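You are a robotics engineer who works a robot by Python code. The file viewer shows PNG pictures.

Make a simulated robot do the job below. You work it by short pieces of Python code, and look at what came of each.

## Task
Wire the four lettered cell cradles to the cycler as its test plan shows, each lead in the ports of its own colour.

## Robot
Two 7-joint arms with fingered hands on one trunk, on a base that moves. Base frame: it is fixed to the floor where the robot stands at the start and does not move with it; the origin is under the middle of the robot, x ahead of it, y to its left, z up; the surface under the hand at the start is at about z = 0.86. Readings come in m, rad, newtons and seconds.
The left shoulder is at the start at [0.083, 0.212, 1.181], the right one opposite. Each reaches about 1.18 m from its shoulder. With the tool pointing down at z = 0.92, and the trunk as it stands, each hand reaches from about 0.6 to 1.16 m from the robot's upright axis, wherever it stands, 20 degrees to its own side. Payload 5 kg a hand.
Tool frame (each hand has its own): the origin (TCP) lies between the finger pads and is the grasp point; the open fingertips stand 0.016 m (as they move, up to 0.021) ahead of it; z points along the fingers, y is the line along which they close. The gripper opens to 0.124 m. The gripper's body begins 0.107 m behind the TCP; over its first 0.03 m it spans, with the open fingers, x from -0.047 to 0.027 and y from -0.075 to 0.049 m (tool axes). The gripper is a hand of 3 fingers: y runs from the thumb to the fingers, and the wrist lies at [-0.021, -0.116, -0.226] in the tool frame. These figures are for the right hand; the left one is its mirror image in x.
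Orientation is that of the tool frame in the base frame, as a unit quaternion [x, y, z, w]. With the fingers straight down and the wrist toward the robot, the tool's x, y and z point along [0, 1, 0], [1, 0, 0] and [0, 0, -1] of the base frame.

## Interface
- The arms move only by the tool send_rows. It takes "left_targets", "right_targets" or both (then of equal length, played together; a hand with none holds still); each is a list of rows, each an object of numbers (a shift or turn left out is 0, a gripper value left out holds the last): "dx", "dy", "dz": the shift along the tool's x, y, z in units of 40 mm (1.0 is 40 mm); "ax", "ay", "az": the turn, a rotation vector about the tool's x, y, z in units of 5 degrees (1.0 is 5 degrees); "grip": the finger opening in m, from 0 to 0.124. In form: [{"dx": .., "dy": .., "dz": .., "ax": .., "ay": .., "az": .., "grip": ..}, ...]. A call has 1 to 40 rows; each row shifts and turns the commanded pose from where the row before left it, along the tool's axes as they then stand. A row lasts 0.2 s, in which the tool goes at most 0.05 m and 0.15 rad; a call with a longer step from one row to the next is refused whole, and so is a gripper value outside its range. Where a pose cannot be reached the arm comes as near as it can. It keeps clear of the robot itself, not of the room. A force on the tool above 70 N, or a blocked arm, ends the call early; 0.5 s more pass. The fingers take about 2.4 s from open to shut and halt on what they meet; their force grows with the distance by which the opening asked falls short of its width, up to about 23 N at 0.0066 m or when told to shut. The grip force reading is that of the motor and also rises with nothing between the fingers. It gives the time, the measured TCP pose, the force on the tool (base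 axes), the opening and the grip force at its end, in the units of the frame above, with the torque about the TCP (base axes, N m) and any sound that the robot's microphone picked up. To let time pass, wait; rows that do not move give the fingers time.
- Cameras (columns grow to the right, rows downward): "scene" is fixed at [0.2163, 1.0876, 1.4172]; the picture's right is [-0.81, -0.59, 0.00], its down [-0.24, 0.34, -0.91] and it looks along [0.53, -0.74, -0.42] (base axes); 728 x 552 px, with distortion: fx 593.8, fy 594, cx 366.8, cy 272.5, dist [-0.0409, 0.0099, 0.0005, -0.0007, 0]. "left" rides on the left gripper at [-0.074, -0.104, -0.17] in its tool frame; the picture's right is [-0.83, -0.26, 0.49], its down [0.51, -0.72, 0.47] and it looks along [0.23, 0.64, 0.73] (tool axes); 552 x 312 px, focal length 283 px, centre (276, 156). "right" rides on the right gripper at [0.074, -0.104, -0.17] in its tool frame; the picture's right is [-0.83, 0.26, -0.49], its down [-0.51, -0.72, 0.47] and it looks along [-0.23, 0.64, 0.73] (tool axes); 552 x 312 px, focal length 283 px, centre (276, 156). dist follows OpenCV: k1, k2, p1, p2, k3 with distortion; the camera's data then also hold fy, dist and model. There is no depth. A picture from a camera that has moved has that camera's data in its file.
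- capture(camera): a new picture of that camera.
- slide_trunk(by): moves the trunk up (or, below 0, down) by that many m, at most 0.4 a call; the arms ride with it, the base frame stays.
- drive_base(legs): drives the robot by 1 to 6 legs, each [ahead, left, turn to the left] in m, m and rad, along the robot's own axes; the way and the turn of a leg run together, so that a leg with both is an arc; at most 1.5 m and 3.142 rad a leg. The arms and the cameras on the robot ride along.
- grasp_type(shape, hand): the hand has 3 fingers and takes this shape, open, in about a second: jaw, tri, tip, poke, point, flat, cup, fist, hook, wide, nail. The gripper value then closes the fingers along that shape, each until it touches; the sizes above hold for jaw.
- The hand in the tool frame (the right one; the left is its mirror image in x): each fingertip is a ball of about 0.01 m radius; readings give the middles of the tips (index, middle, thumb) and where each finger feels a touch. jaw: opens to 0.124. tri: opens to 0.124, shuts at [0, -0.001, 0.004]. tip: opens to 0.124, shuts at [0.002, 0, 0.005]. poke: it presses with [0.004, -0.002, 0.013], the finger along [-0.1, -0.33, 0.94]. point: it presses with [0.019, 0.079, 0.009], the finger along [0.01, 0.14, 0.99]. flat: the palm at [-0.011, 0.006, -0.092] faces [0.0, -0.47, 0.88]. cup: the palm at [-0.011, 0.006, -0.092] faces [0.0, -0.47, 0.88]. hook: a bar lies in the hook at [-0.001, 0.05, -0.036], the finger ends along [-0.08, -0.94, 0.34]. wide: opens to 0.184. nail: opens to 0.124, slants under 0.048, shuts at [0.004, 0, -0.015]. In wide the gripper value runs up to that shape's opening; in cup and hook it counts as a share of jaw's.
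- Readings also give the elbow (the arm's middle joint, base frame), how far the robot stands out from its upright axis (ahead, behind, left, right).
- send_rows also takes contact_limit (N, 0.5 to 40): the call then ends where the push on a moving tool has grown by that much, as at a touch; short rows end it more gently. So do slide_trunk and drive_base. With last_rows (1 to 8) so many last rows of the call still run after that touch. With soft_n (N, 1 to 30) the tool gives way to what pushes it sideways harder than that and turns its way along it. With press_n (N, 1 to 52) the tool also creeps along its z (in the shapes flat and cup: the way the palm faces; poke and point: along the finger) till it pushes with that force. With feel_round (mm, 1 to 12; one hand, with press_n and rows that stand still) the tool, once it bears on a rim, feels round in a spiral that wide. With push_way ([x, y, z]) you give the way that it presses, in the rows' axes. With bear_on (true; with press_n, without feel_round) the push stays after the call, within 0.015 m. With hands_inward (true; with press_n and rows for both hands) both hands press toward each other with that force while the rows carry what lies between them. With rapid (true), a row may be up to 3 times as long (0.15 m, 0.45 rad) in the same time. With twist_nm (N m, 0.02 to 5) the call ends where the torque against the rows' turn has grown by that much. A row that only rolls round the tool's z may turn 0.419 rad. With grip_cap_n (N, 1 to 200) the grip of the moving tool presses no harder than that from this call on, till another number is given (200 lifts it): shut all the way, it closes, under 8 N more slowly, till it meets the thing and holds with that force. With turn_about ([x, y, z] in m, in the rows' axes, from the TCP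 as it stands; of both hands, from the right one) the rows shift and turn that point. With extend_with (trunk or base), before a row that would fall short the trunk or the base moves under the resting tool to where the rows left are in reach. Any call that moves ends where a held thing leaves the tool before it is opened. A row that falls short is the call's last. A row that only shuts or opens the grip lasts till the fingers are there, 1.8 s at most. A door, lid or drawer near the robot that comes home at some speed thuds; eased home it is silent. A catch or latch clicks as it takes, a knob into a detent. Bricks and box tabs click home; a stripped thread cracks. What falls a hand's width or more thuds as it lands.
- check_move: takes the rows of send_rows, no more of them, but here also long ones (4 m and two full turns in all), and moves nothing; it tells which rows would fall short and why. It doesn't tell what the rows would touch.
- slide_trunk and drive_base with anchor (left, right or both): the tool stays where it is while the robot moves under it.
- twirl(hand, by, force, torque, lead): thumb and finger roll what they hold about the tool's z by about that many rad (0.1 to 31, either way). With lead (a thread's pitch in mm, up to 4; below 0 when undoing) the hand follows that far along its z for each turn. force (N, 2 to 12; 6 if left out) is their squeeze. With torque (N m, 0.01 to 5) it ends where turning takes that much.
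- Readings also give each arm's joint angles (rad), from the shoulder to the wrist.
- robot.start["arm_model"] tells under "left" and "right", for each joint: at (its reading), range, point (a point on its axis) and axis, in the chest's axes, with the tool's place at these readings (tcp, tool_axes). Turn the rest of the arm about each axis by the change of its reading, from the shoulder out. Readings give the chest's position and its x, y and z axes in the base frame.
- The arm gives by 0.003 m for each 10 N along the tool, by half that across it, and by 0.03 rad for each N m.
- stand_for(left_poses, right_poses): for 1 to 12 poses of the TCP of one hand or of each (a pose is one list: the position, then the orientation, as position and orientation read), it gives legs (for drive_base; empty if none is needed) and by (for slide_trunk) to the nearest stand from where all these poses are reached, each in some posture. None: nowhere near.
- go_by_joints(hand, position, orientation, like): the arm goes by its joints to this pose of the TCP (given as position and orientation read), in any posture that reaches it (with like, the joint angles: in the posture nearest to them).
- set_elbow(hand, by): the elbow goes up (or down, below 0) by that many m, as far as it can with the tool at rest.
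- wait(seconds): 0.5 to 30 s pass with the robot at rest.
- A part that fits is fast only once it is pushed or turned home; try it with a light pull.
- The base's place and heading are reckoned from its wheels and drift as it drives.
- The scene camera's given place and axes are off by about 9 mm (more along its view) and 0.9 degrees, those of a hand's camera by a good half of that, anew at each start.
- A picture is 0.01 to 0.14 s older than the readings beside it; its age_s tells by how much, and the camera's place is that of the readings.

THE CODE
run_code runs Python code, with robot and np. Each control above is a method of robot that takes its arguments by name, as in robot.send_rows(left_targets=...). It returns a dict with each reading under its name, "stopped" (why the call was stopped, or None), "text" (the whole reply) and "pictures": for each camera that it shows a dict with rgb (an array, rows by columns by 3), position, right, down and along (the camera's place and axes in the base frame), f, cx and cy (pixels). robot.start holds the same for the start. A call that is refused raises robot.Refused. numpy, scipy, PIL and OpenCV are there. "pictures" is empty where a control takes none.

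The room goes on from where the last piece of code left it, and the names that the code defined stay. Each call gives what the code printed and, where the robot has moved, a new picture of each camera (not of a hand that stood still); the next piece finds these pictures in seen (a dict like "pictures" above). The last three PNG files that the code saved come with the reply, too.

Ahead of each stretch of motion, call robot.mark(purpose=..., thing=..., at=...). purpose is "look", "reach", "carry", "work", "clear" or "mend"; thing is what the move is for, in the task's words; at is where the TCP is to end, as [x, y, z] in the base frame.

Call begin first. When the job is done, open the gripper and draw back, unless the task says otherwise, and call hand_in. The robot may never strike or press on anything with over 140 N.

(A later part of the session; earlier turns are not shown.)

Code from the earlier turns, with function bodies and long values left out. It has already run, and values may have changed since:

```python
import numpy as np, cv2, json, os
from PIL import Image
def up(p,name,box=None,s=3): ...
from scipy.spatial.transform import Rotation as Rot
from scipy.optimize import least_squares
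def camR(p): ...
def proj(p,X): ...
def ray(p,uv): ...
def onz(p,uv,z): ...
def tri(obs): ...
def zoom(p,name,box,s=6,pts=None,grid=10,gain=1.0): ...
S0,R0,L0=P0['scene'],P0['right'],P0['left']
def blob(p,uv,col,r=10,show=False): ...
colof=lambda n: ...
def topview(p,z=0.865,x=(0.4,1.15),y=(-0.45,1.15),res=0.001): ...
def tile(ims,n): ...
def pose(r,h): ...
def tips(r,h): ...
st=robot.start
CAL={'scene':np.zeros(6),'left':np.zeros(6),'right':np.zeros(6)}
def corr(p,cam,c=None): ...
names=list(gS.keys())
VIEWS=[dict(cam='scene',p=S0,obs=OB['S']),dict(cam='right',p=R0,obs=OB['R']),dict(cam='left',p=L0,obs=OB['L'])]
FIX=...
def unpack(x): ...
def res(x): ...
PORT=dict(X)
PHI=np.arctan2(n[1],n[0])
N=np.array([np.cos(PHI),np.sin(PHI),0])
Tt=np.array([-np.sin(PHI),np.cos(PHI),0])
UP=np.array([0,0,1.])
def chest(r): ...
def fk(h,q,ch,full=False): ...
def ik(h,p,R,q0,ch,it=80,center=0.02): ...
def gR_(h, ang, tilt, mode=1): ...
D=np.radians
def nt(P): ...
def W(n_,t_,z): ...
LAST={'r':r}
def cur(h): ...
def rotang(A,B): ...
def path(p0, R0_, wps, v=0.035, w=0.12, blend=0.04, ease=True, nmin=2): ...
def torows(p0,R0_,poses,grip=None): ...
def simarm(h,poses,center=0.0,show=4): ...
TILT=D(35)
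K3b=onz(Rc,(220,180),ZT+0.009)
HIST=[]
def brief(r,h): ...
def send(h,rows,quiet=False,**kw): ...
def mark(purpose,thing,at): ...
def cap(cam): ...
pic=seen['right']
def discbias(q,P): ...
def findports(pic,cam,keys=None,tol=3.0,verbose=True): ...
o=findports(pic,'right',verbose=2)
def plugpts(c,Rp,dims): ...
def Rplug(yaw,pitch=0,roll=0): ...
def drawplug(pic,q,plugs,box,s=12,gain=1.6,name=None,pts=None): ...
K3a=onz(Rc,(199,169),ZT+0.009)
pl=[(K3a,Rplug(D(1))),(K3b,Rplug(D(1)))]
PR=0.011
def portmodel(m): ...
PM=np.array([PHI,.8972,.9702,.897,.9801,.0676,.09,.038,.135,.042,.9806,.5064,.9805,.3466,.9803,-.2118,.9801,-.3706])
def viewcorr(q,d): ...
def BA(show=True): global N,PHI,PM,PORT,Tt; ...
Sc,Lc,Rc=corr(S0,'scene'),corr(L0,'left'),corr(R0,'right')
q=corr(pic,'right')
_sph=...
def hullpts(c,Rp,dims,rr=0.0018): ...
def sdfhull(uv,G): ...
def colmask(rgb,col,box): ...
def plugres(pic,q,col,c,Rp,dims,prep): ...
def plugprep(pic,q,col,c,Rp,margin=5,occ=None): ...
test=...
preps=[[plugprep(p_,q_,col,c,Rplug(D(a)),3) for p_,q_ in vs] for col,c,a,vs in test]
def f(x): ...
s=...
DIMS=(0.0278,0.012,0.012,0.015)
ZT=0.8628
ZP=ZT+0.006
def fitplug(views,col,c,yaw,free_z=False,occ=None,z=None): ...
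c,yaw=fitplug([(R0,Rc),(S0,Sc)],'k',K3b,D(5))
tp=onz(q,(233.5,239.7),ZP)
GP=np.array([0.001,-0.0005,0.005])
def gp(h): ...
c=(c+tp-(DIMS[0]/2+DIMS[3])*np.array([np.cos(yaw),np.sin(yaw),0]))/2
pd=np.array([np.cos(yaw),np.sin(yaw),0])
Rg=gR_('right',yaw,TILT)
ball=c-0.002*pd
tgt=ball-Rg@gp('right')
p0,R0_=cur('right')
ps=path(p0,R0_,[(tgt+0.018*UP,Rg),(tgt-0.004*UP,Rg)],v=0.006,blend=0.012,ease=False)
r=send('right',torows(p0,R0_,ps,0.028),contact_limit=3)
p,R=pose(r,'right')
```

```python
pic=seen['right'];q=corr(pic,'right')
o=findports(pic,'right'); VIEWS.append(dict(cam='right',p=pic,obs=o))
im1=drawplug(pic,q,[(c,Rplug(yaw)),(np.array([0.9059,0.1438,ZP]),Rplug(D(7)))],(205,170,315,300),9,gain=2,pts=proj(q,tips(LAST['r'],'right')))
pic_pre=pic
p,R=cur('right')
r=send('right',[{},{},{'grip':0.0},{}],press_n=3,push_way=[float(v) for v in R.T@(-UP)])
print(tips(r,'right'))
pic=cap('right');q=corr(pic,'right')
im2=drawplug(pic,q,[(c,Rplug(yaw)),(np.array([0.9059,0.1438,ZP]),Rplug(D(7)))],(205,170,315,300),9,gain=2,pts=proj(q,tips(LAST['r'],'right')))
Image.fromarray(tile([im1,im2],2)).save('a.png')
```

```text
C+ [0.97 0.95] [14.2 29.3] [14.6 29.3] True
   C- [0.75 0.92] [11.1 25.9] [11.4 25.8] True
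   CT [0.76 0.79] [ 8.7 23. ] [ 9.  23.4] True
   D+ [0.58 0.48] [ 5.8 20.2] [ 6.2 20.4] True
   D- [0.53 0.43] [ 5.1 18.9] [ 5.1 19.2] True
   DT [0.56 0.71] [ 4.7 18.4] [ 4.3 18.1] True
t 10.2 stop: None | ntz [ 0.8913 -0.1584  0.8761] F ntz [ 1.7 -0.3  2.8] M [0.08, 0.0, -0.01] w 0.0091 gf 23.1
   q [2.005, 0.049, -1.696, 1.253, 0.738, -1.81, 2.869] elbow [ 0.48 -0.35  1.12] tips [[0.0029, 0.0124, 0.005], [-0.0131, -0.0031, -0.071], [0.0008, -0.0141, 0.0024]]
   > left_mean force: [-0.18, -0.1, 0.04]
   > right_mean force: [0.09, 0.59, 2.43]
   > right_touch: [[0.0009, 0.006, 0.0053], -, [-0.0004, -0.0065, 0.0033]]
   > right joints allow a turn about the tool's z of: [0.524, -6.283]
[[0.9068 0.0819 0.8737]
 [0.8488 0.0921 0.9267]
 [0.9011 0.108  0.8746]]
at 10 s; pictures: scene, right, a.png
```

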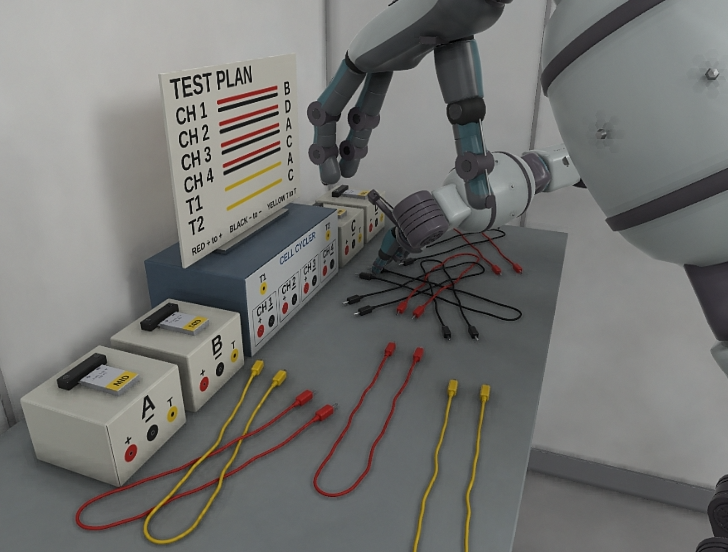

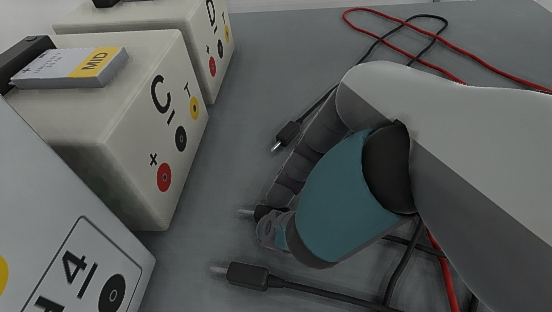

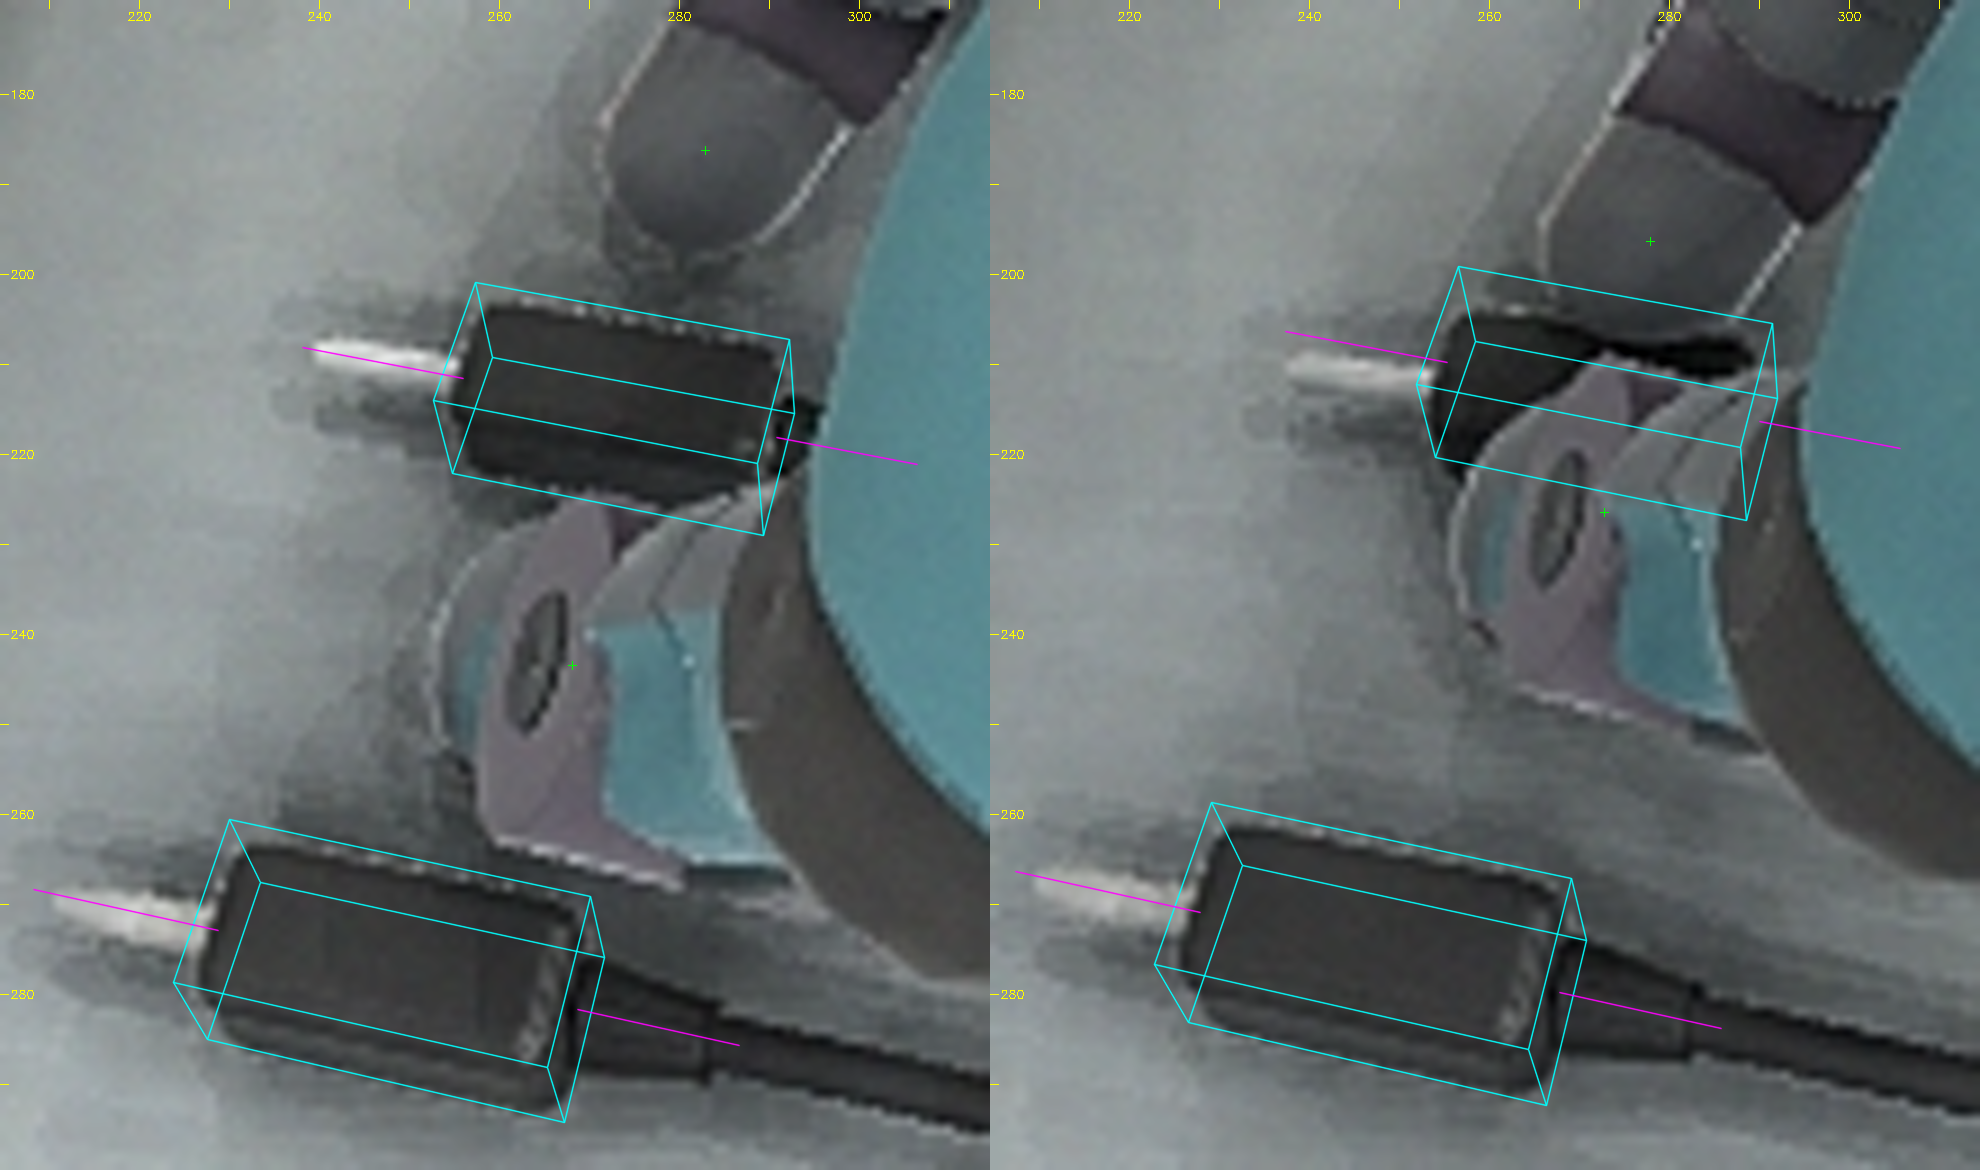

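```python
DIMS=(0.027,0.012,0.012,0.0142)
o=findports(pic,'right'); VIEWS.append(dict(cam='right',p=pic,obs=o))
BA()
MOUNT={}
def toolpose_from_pic(pic,h):
    t,Rm=MOUNT[h]; Rc_=camR(pic);U,_,Vt=np.linalg.svd(Rc_);Rc_=U@Vt
    R=Rc_@Rm.T; return pic['position']-R@t,R
ms=[]
for pp,rr in [(R0,st),(VIEWS[3]['p'],HIST[0]),(VIEWS[4]['p'],HIST[1]),(VIEWS[5]['p'],HIST[2])]:
    p,R=pose(rr,'right'); ms.append((R.T@(pp['position']-p),Rot.from_matrix(R.T@camR(pp)))); print(ms[-1][0],ms[-1][1].as_rotvec())
q=corr(pic,'right'); p,R=cur('right')
tipw=onz(q,(237,210.3),ZP); rootw=onz(q,(254,211.8),ZP); dw=(tipw-rootw)/np.linalg.norm(tipw-rootw)
print(tipw,rootw,np.degrees(np.arctan2(dw[1],dw[0])))
tip_t=R.T@(tipw-p); dir_t=R.T@dw; print(tip_t,dir_t)
pic_grasp=pic
def alignR(R,dir_t,d):
    a=R@dir_t; ax=np.cross(a,d); s=np.linalg.norm(ax)
    return Rot.from_rotvec(ax/max(s,1e-9)*np.arctan2(s,a@d)).as_matrix()@R
Ri=alignR(R,dir_t,N)
pre=PORT['C-']-0.012*N-Ri@tip_t
ps=path(p,R,[(p+0.025*UP,R),(pre-0.012*N+0.003*UP,Ri),(pre,Ri)],v=0.012,blend=0.015)
mark('carry','black lead plug to cradle C minus',pre+0.026*N)
r=send('right',torows(p,R,ps))
pic=cap('right');q=corr(pic,'right');p,R=cur('right')
print(nt(p-pre))
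o=findports(pic,'right')
zoom(pic,'a.png',(195,170,315,260),12,gain=2,grid=5,pts=proj(q,np.array([p+R@tip_t,p+R@(tip_t-0.0142*dir_t),PORT['C-']])))
sp=cap('scene')
zoom(sp,'b.png',(325,205,405,275),14,gain=1.6,grid=5,pts=proj(corr(sp,'scene'),np.array([p+R@tip_t,p+R@(tip_t-0.0142*dir_t),PORT['C-']])))
```

```text
C+ [0.92 0.96] [14.3 29.4] [14.7 29.3] True
   C- [0.74 0.95] [11.4 25.7] [11.5 25.9] True
   CT [0.75 0.91] [ 8.8 23.2] [ 9.1 23.5] True
   D+ [0.57 0.69] [ 6.3 20. ] [ 6.2 20.5] True
   D- [0.56 0.77] [ 5. 19.] [ 5.1 19.2] True
   DT [0.43 0.8 ] [ 4.2 19.2] [ 4.3 18.1] True
cost 13.7 phi 16.04
{'scene': array([ 0.0037,  0.0049, -0.0028,  0.0005, -0.0034, -0.0115]), 'left': array([ 0.001 ,  0.0017, -0.0042, -0.0029,  0.0066, -0.0004]), 'right': array([ 0.0018,  0.0019, -0.0028, -0.003 , -0.0023,  0.0059])}
[ 0.2799  0.8969  0.97    0.8967  0.9795  0.0663  0.0899  0.038   0.1351  0.0419  0.9796  0.5056  0.9796  0.3458  0.9796 -0.2138  0.9796 -0.3735] [0.0023 0.002  0.0018 0.002  0.001  0.0019]
view corr mm/mrad [[-0.   0.  -0.  -0.1  0.2  0. ]
 [-0.2  0.1 -0.1 -0.3  0.4  0. ]
 [ 0.2 -0.1  0.1  0.  -0.3  0.2]
 [ 0.1  0.   0.1 -0.4 -0.4  0.1]]
[ 0.0737 -0.1035 -0.1701] [-0.5548  0.8561  2.5129]
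[ 0.0735 -0.1036 -0.1699] [-0.5552  0.8524  2.5158]
[ 0.073  -0.1028 -0.17  ] [-0.5555  0.854   2.5166]
[ 0.0738 -0.1037 -0.1698] [-0.5581  0.8513  2.5161]
[0.9346 0.1008 0.8688] [0.9212 0.0979 0.8688] 12.141112964796712
[ 0.0242 -0.0037  0.0259] [ 0.8133 -0.1161  0.5701]
t 12.8 stop: None | ntz [ 0.934  -0.2111  0.9008] F ntz [0.9 0.1 0. ] M [0.01, 0.02, -0.01] w 0.01 gf 10.0
   q [2.032, 0.11, -1.679, 1.197, 0.716, -1.688, 2.717] elbow [ 0.47 -0.37  1.14] tips [[0.0029, 0.0124, 0.005], [-0.0128, -0.0024, -0.0721], [0.0006, -0.0161, 0.0027]]
   > right_touch: [[0.0022, 0.0052, 0.0056], -, [-0.0002, -0.0071, 0.0049]]
   > right joints allow a turn about the tool's z of: [1.222, -6.283]
[ 0.0013  0.0023 -0.0032]
   C+ [ 0.45 -1.59] [11.2 34.7] [11.3 34.6] True
   C- [ 0.28 -1.16] [ 9.4 28.9] [ 9.1 28.6] True
   CT [ 0.3  -1.05] [ 7.5 24.5] [ 7.4 25. ] True
   D+ [ 0.21 -1.  ] [ 5.  20.8] [ 5.1 21. ] True
   D- [ 0.28 -0.94] [ 4.  19.7] [ 4.2 19.5] True
   DT [ 0.11 -0.59] [ 3.9 18.3] [ 3.5 18.3] True
at 13 s; pictures: scene, right, a.png, b.png
```

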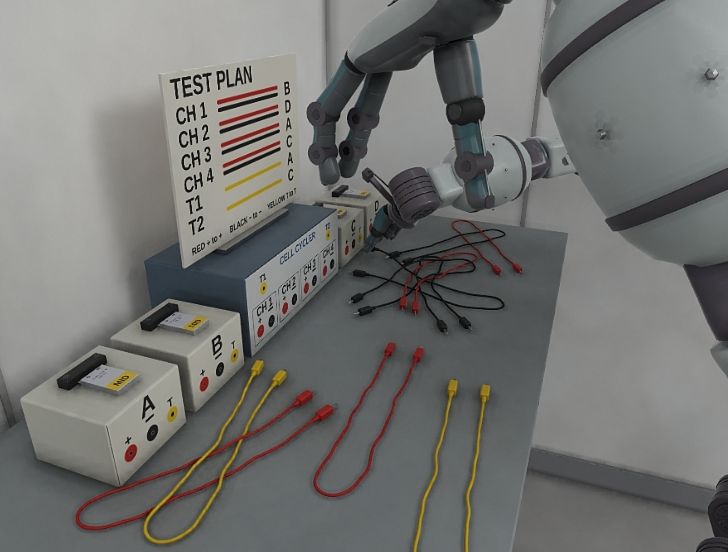

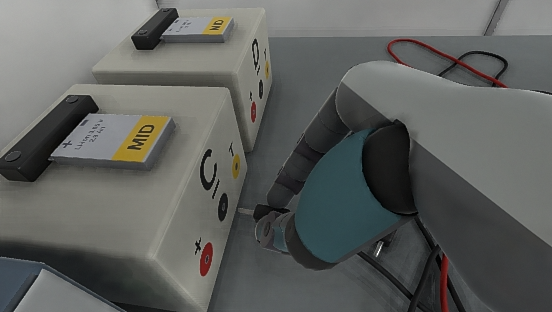

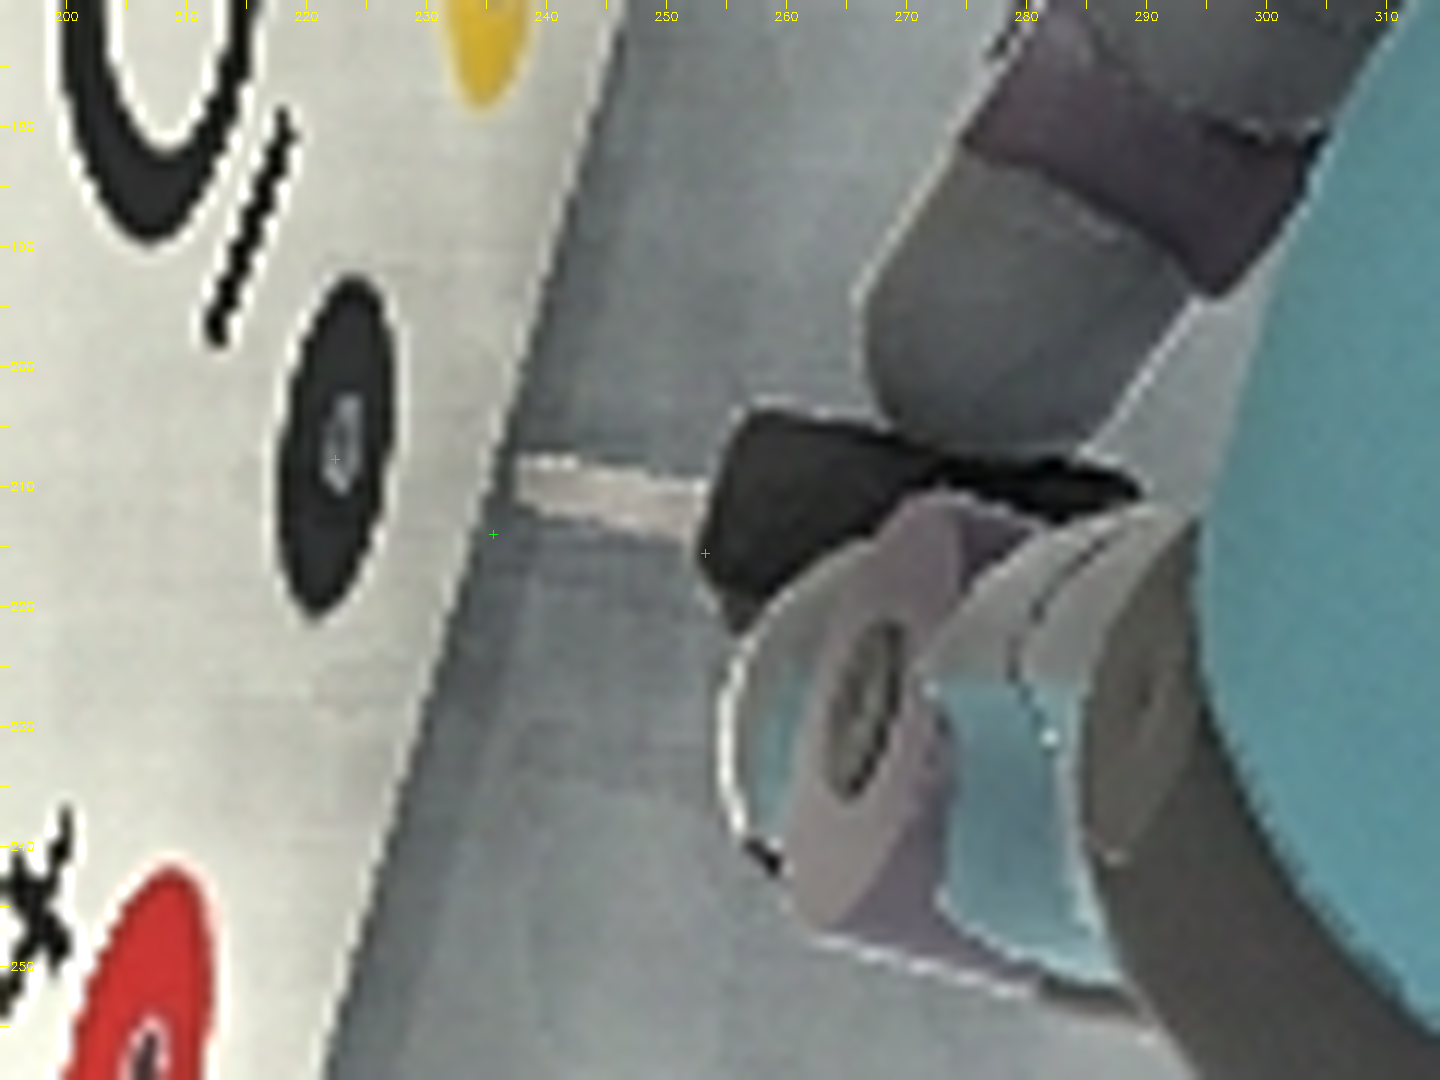

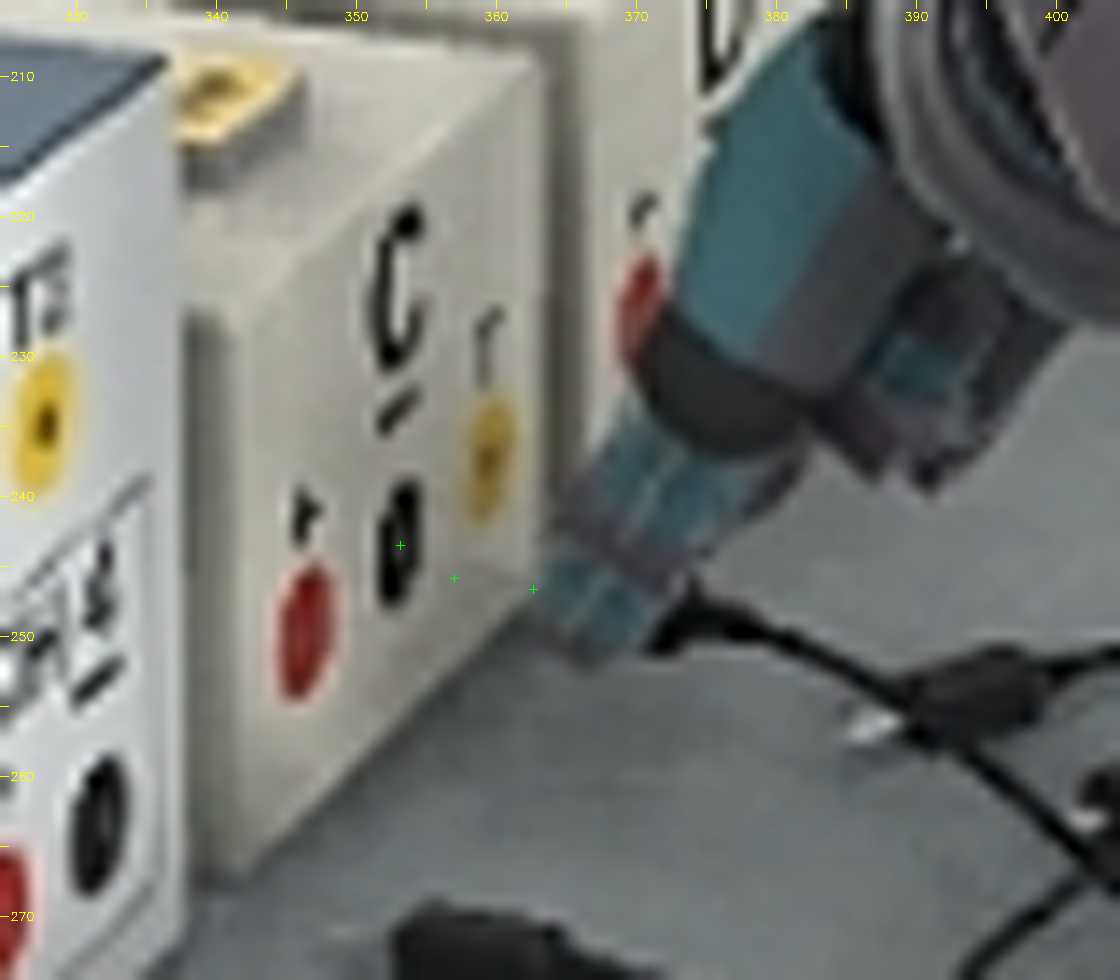

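```python
MOUNT['right']=(np.mean([m[0] for m in ms],0),Rot.concatenate([m[1] for m in ms]).mean().as_matrix())
qg=corr(pic_grasp,'right')
tip_c=camR(qg).T@(tipw-qg['position']); dir_c=camR(qg).T@dw
for i in range(2):
    pic=cap('right'); print(pic['position'],pic['along'])
pp,RR=toolpose_from_pic(pic,'right'); print('tool from pic',nt(pp),'reading',nt(p),'target',nt(pre),Rot.from_matrix(RR@Ri.T).as_rotvec(),Rot.from_matrix(R@Ri.T).as_rotvec())
def localize(pic,cam,o,sp=0.0006,sr=0.002):
    q=corr(pic,cam);ks=list(o)
    if not ks: return q,np.zeros(6)
    P=np.array([PORT[k] for k in ks]);U=np.array([o[k] for k in ks])
    s=least_squares(lambda d:np.r_[((proj(viewcorr(q,d),P)-U)/0.2).ravel(),d[:3]/sp,d[3:]/sr],np.zeros(6),x_scale=0.001,loss='soft_l1')
    return viewcorr(q,s.x),s.x
o=findports(pic,'right');q2,d=localize(pic,'right',o);print(d)
tw=q2['position']+camR(q2)@tip_c; print('tip-port',nt(tw-PORT['C-']),'dir',nt(camR(q2)@dir_c))
print(HIST[-1]['text'])
```

```text
[0.9021 0.1491 1.0831] [ 0.3321 -0.5962 -0.731 ]
[0.9021 0.1491 1.0831] [ 0.3321 -0.5962 -0.731 ]
tool from pic [ 0.9333 -0.2132  0.9018] reading [ 0.934  -0.2111  0.9008] target [ 0.9327 -0.2135  0.904 ] [0.0005 0.0025 0.004 ] [0.002  0.0048 0.0043]
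   C+ [ 0.46 -1.59] [11.2 34.6] [11.3 34.6] True
   C- [ 0.28 -1.18] [ 9.4 28.9] [ 9.1 28.6] True
   CT [ 0.3  -1.06] [ 7.5 24.5] [ 7.4 25. ] True
   D+ [ 0.21 -1.  ] [ 5.  20.7] [ 5.1 21. ] True
   D- [ 0.28 -0.93] [ 4.  19.7] [ 4.2 19.5] True
   DT [ 0.12 -0.61] [ 3.9 18.4] [ 3.5 18.3] True
[-0.0001  0.0007 -0.0002  0.001   0.0004  0.0002]
tip-port [-0.0114  0.0008 -0.0023] dir [ 1.      0.0047 -0.001 ]
t: 12.8
left_position: [0.4831, 0.6627, 1.2742]
left_orientation: [0.707, 0.707, 0.0, 0.0]
left_force: [0.0, -1.0, -0.9]
left_moment: [0.0, 0.02, 0.0]
left_grip_width: 0.1237
left_grasp_force: 0.1
left_shape: jaw
left_fingertips: [[-0.0088, 0.071, 0.0041], [0.0158, 0.0708, 0.0048], [-0.0004, -0.0717, 0.0019]]
left_joint angles: [0.476, 1.436, 0.986, 1.777, 1.524, -1.852, 0.098]
left_elbow: [0.1003, 0.692, 1.1465]
right_position: [0.956, 0.0551, 0.9008]
right_orientation: [0.951, 0.08, 0.298, -0.025]
right_force: [0.8, 0.3, 0.0]
right_moment: [0.01, 0.02, -0.01]
right_grip_width: 0.01
right_grasp_force: 10.0
right_shape: tip
right_fingertips: [[0.0029, 0.0124, 0.005], [-0.0128, -0.0024, -0.0721], [0.0006, -0.0161, 0.0027]]
right_touch: [[0.0022, 0.0052, 0.0056], -, [-0.0002, -0.0071, 0.0049]]
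right_joint angles: [2.032, 0.11, -1.679, 1.197, 0.716, -1.688, 2.717]
right_elbow: [0.5596, -0.2277, 1.1361]
right joints allow a turn about the tool's z of: [1.222, -6.283]
trunk travel left (down, up): [-0.373, 0.191]
robot x, y, heading: [-0.0023, -0.0009, -0.005]
stands out: [0.978, 0.278, 0.783, 0.311]
chest position: [0.0652, 0.0003, 1.191]
chest axes: [[0.8552, 0.0, -0.5184], [0.0, 1.0, -0.0001], [0.5184, 0.0001, 0.8552]]
at 13 s; pictures: none, as the robot has not moved
```

```python
def relrows(R,disps,grip=None):
    rows=[]
    for i,d in enumerate(disps):
        v=R.T@d/0.04; row={'dx':float(v[0]),'dy':float(v[1]),'dz':float(v[2])}
        if grip is not None and grip[i] is not None: row['grip']=grip[i]
        rows.append(row)
    return rows
e=PORT['C-']-tw; en=e@N; lat=e-en*N
disp=[lat/2+0.003*N,lat/2+0.003*N]+[0.002*N]*12
mark('work','black lead plug into cradle C minus',pp+e+0.014*N)
r=send('right',relrows(RR,disp),contact_limit=6)
def status(h,key,show=True,box=(215,170,315,250),name='a.png'):
    pic=cap(h);o=findports(pic,h,verbose=False); o.pop(key,None); q2,d=localize(pic,h,o)
    tw=q2['position']+camR(q2)@tip_c
    print('ports',list(o),'loc',(d*1000).round(1),'tip-port mm',(nt(tw-PORT[key])*1000).round(1))
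    if h=='left': box=(552-box[2],box[1],552-box[0],box[3])
    if show: zoom(pic,name,box,12,gain=1.8,grid=5,pts=proj(q2,np.array([tw,tw-DIMS[3]*camR(q2)@dir_c,PORT[key]])))
    return pic,q2,tw
pic,q2,tw=status('right','C-')
```

```text
t 15.7 stop: stopped in row 12 (right hand): the force on the tool changed by as much as was asked; the commanded pose now lies on the row's line, as far along as the tool got | ntz [ 0.9537 -0.2136  0.9083] F ntz [ 1.4 -0.4  2.9] M [0.0, -0.02, 0.0] w 0.0076 gf 11.7
   q [2.047, 0.075, -1.684, 1.115, 0.726, -1.651, 2.683] elbow [ 0.48 -0.36  1.14] tips [[0.0075, 0.0047, 0.0032], [-0.0131, -0.0022, -0.0715], [0.0, -0.0071, 0.0009]]
   > right joints allow a turn about the tool's z of: [1.047, -6.283]
   > stopped in row 12 (right hand): the force on the tool changed by as much as was asked; the commanded pose now lies on the row's line, as far along as the tool got
ports ['C+', 'CT', 'D+', 'D-', 'DT'] loc [-0.6 -0.8 -0.5 -0.3  1.7  0.1] tip-port mm [ 9.3 -1.5  4.2]
at 16 s; pictures: scene, right, a.png
```

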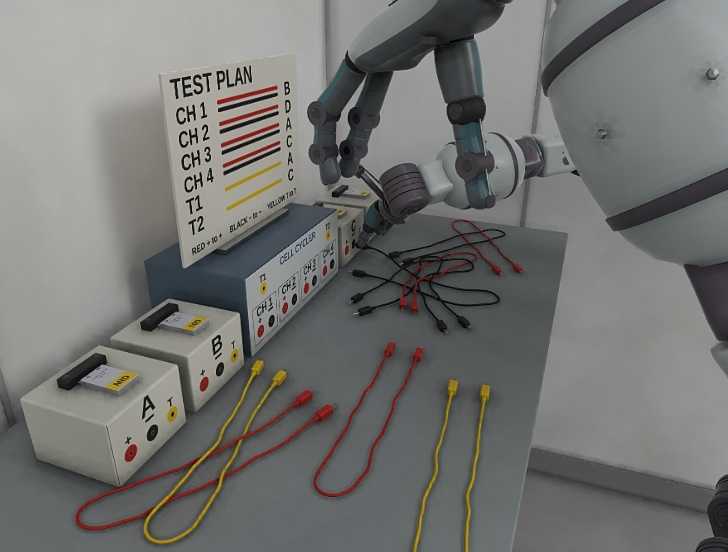

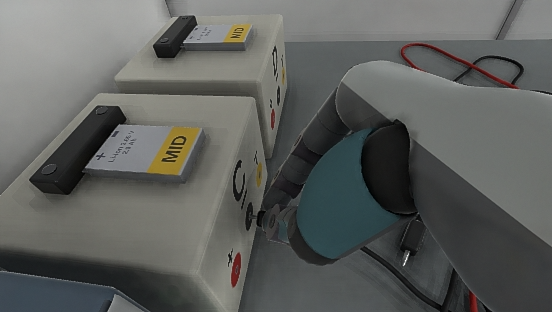

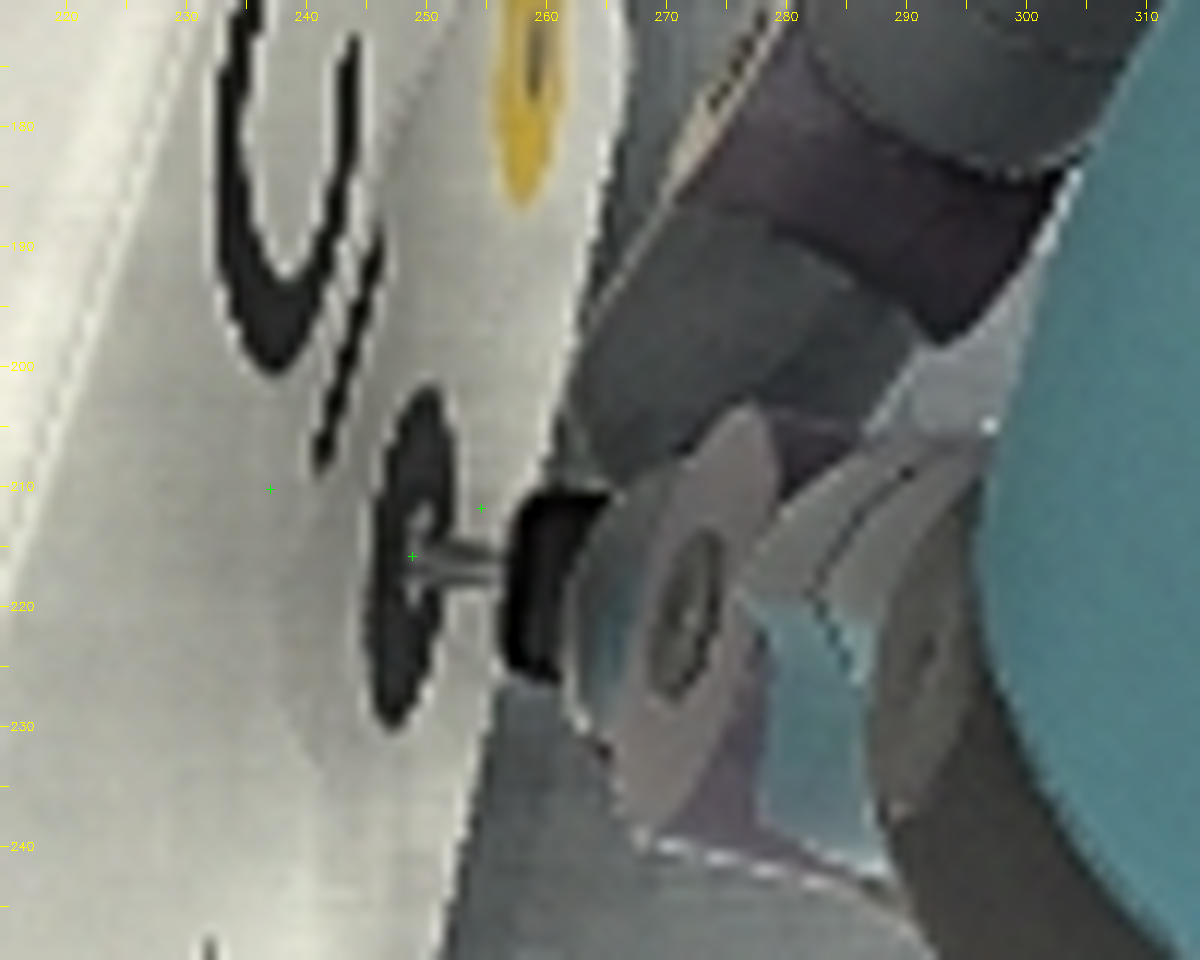

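```python
def tool(h,pic=None):
    return toolpose_from_pic(pic or cap(h),h)
pp,RR=tool('right',pic)
ball=PORT['C-']-0.0215*N
tgt=ball-RR@np.array([0.001,-0.001,0.0045])
print(nt(tgt-pp))
mark('mend','black lead plug in cradle C minus',tgt)
d=tgt-pp
r=send('right',relrows(RR,[0*d,d/3,d/3,d/3],[0.024,None,None,None]))
pic,q2,tw=status('right','C-',name='a.png')
pp,RR=tool('right',pic);print(nt(pp-tgt))
sp=cap('scene');zoom(sp,'b.png',(325,205,405,275),14,gain=1.6,grid=5)
```

```text
[-0.0005 -0.0004 -0.0087]
t 18.2 stop: None | ntz [ 0.9535 -0.214   0.8964] F ntz [-0.  -0.7 -0.8] M [0.0, 0.01, 0.03] w 0.0254 gf 0.0
   q [2.033, 0.077, -1.684, 1.114, 0.716, -1.646, 2.688] elbow [ 0.48 -0.36  1.13] tips [[0.0021, 0.0221, 0.0057], [-0.013, -0.0055, -0.0568], [0.0001, -0.0221, 0.003]]
   > right joints allow a turn about the tool's z of: [1.047, -6.283]
ports ['C+', 'CT', 'D+', 'D-', 'DT'] loc [-0.2  0.3  1.2 -3.  -0.6 -0.6] tip-port mm [ 7.7 -1.3 -6.4]
[-0.0019  0.0002 -0.0039]
at 18 s; pictures: scene, right, a.png, b.png
```

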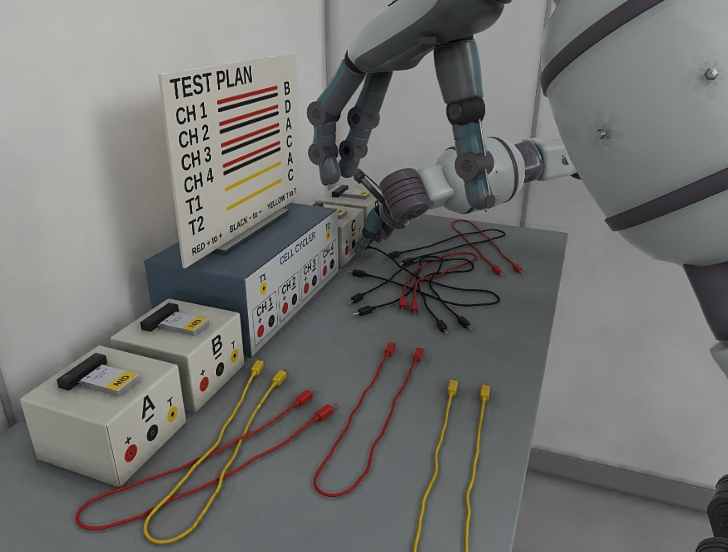

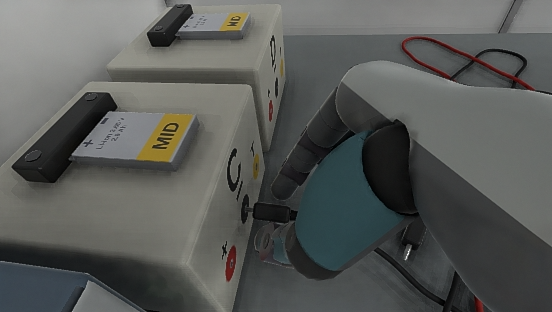

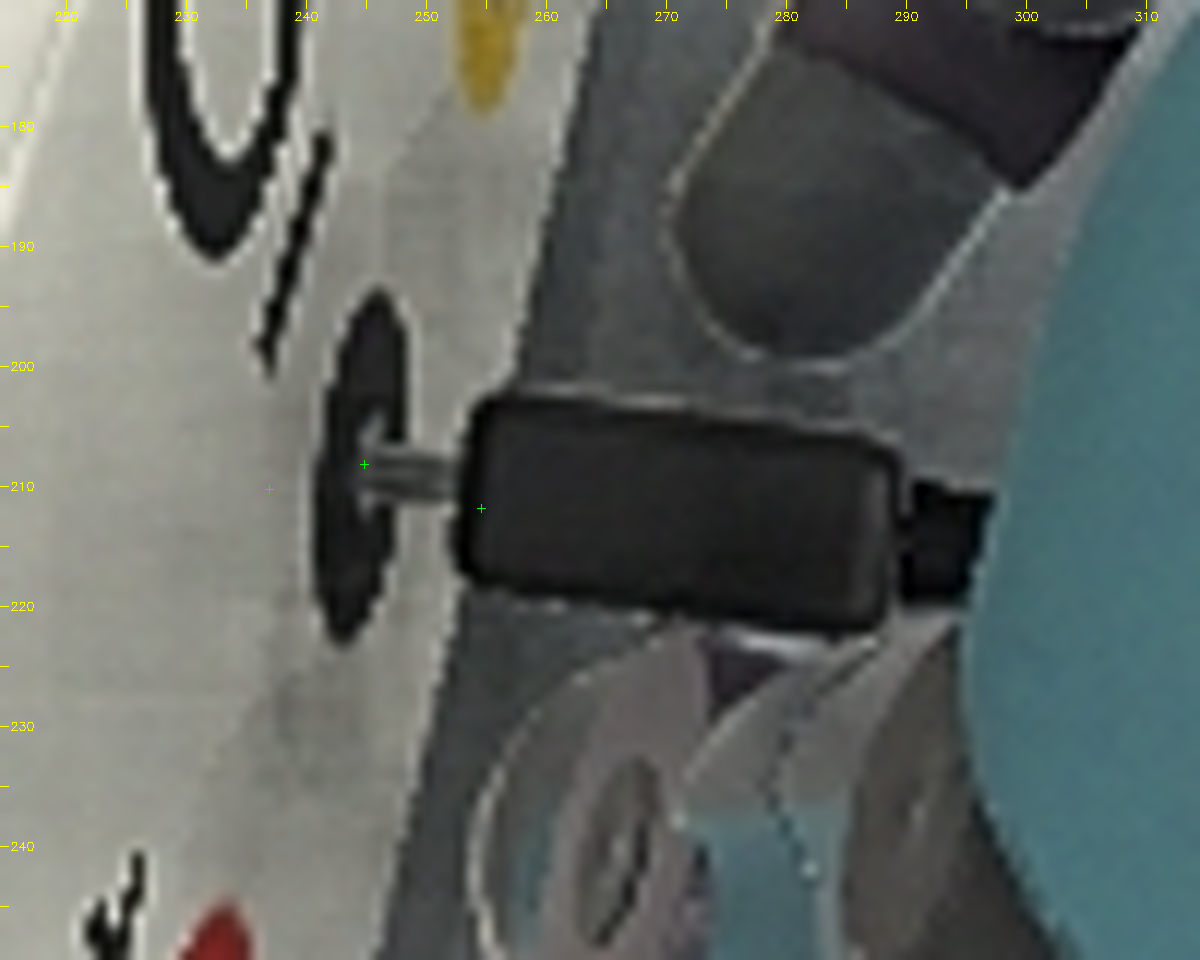

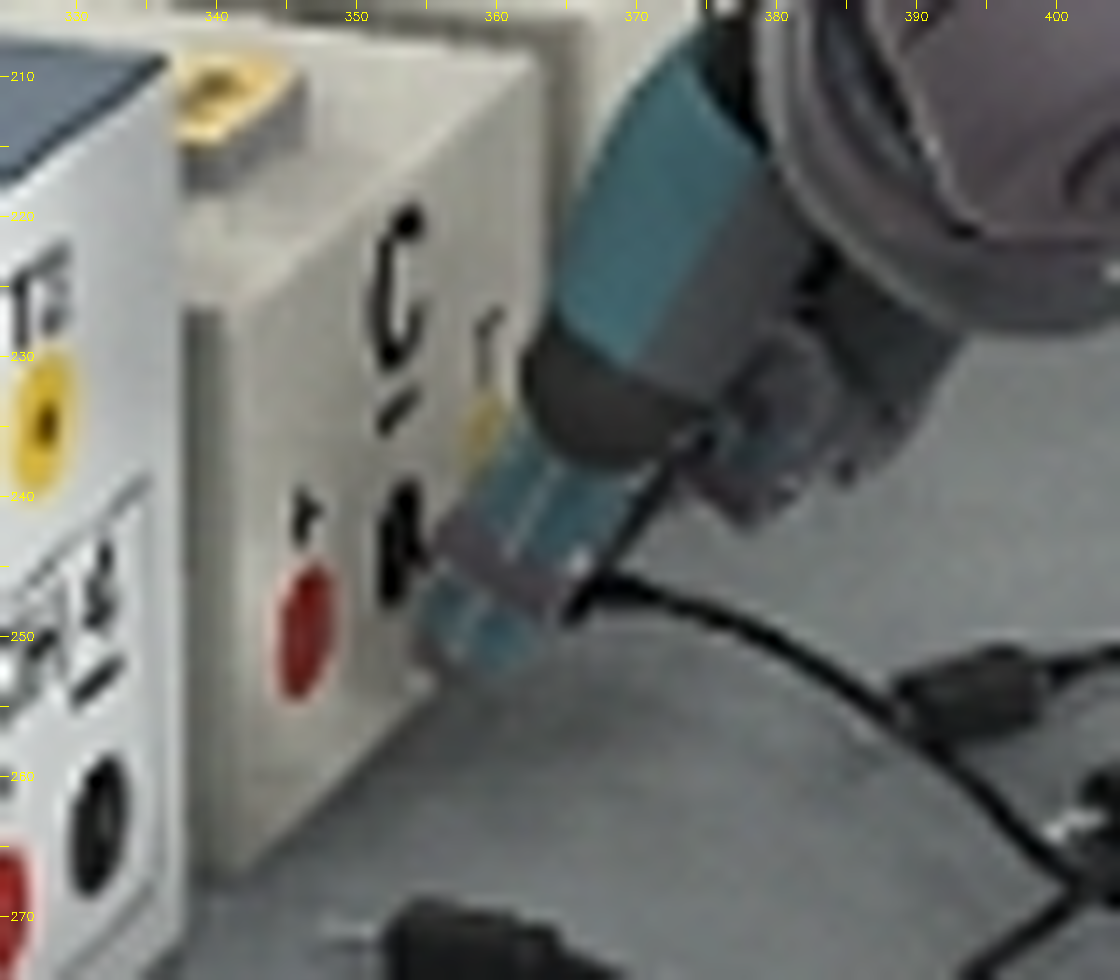

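```python
def cmdpos(h):
    t=robot.check_move(**{h+'_targets':[{}]})['text']
    l=[x for x in t.split('\n') if 'fingertips at the last pose' in x][0]
    F=np.array(json.loads(l.split(': ')[-1])); p,R=cur(h)
    return (F-np.array(LAST['r'][h+'_fingertips'])@R.T).mean(0)
print('cmd',nt(cmdpos('right')),'pic',nt(pp),'reading',nt(cur('right')[0]))
r=send('right',relrows(RR,[0.0025*UP,0*UP,0*UP],[None,0.0,None]))
pic,q2,tw=status('right','C-',name='a.png')
pp,RR=tool('right',pic)
print('cmd',nt(cmdpos('right')),'pic',nt(pp))
mark('work','black lead plug into cradle C minus',pp+0.006*N)
r=send('right',relrows(RR,[0.0015*N]*7),contact_limit=14)
pic,q2,tw=status('right','C-',name='b.png')
pp,RR=tool('right',pic)
print('cmd',nt(cmdpos('right')),'pic',nt(pp))
```

```text
cmd [ 0.9534 -0.2149  0.8969] pic [ 0.9527 -0.2141  0.896 ] reading [ 0.9535 -0.214   0.8964]
t 20.1 stop: None | ntz [ 0.9537 -0.214   0.8994] F ntz [-0.9  1.6  0.9] M [-0.02, -0.03, -0.02] w 0.0119 gf 13.4
   q [2.037, 0.075, -1.681, 1.114, 0.716, -1.648, 2.684] elbow [ 0.48 -0.36  1.14] tips [[0.0024, 0.0124, 0.0051], [-0.012, -0.0052, -0.0655], [-0.0004, -0.017, 0.0029]]
   > left_mean force: [0.06, 0.08, -0.04]
   > right_mean force: [-1.35, -0.39, 0.28]
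   > right_touch: [[0.0012, 0.0074, 0.0065], -, [0.0002, -0.0096, 0.0051]]
   > right joints allow a turn about the tool's z of: [1.047, -6.283]
ports ['C+', 'CT', 'D+', 'D-', 'DT'] loc [-0.5  1.   0.2 -0.1  0.4  0.9] tip-port mm [ 8.3 -1.1 -3.4]
cmd [ 0.9538 -0.2151  0.8995] pic [ 0.9532 -0.2152  0.9002]
t 22.2 stop: stopped in row 7 (right hand): the force on the tool changed by as much as was asked; the commanded pose now lies on the row's line, as far along as the tool got | ntz [ 0.9566 -0.2151  0.9029] F ntz [-6.8  1.4  2.5] M [-0.01, 0.01, -0.03] w 0.011 gf 23.2
   q [2.033, 0.066, -1.674, 1.091, 0.714, -1.646, 2.672] elbow [ 0.48 -0.35  1.13] tips [[0.0025, 0.0126, 0.0047], [-0.0121, -0.0029, -0.0708], [-0.0032, -0.0146, 0.0032]]
   > right_touch: [[0.0013, 0.0064, 0.0058], -, [-0.0021, -0.0081, 0.0045]]
   > right joints allow a turn about the tool's z of: [1.047, -6.283]
   > stopped in row 7 (right hand): the force on the tool changed by as much as was asked; the commanded pose now lies on the row's line, as far along as the tool got
ports ['C+', 'CT', 'D+', 'D-'] loc [-0.4  0.5 -0.3  1.3  1.1  0.6] tip-port mm [11.5 -1.6 -2.1]
cmd [ 0.9582 -0.2145  0.8996] pic [ 0.9566 -0.2155  0.9024]
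at 22 s; pictures: scene, right, a.png, b.png
```

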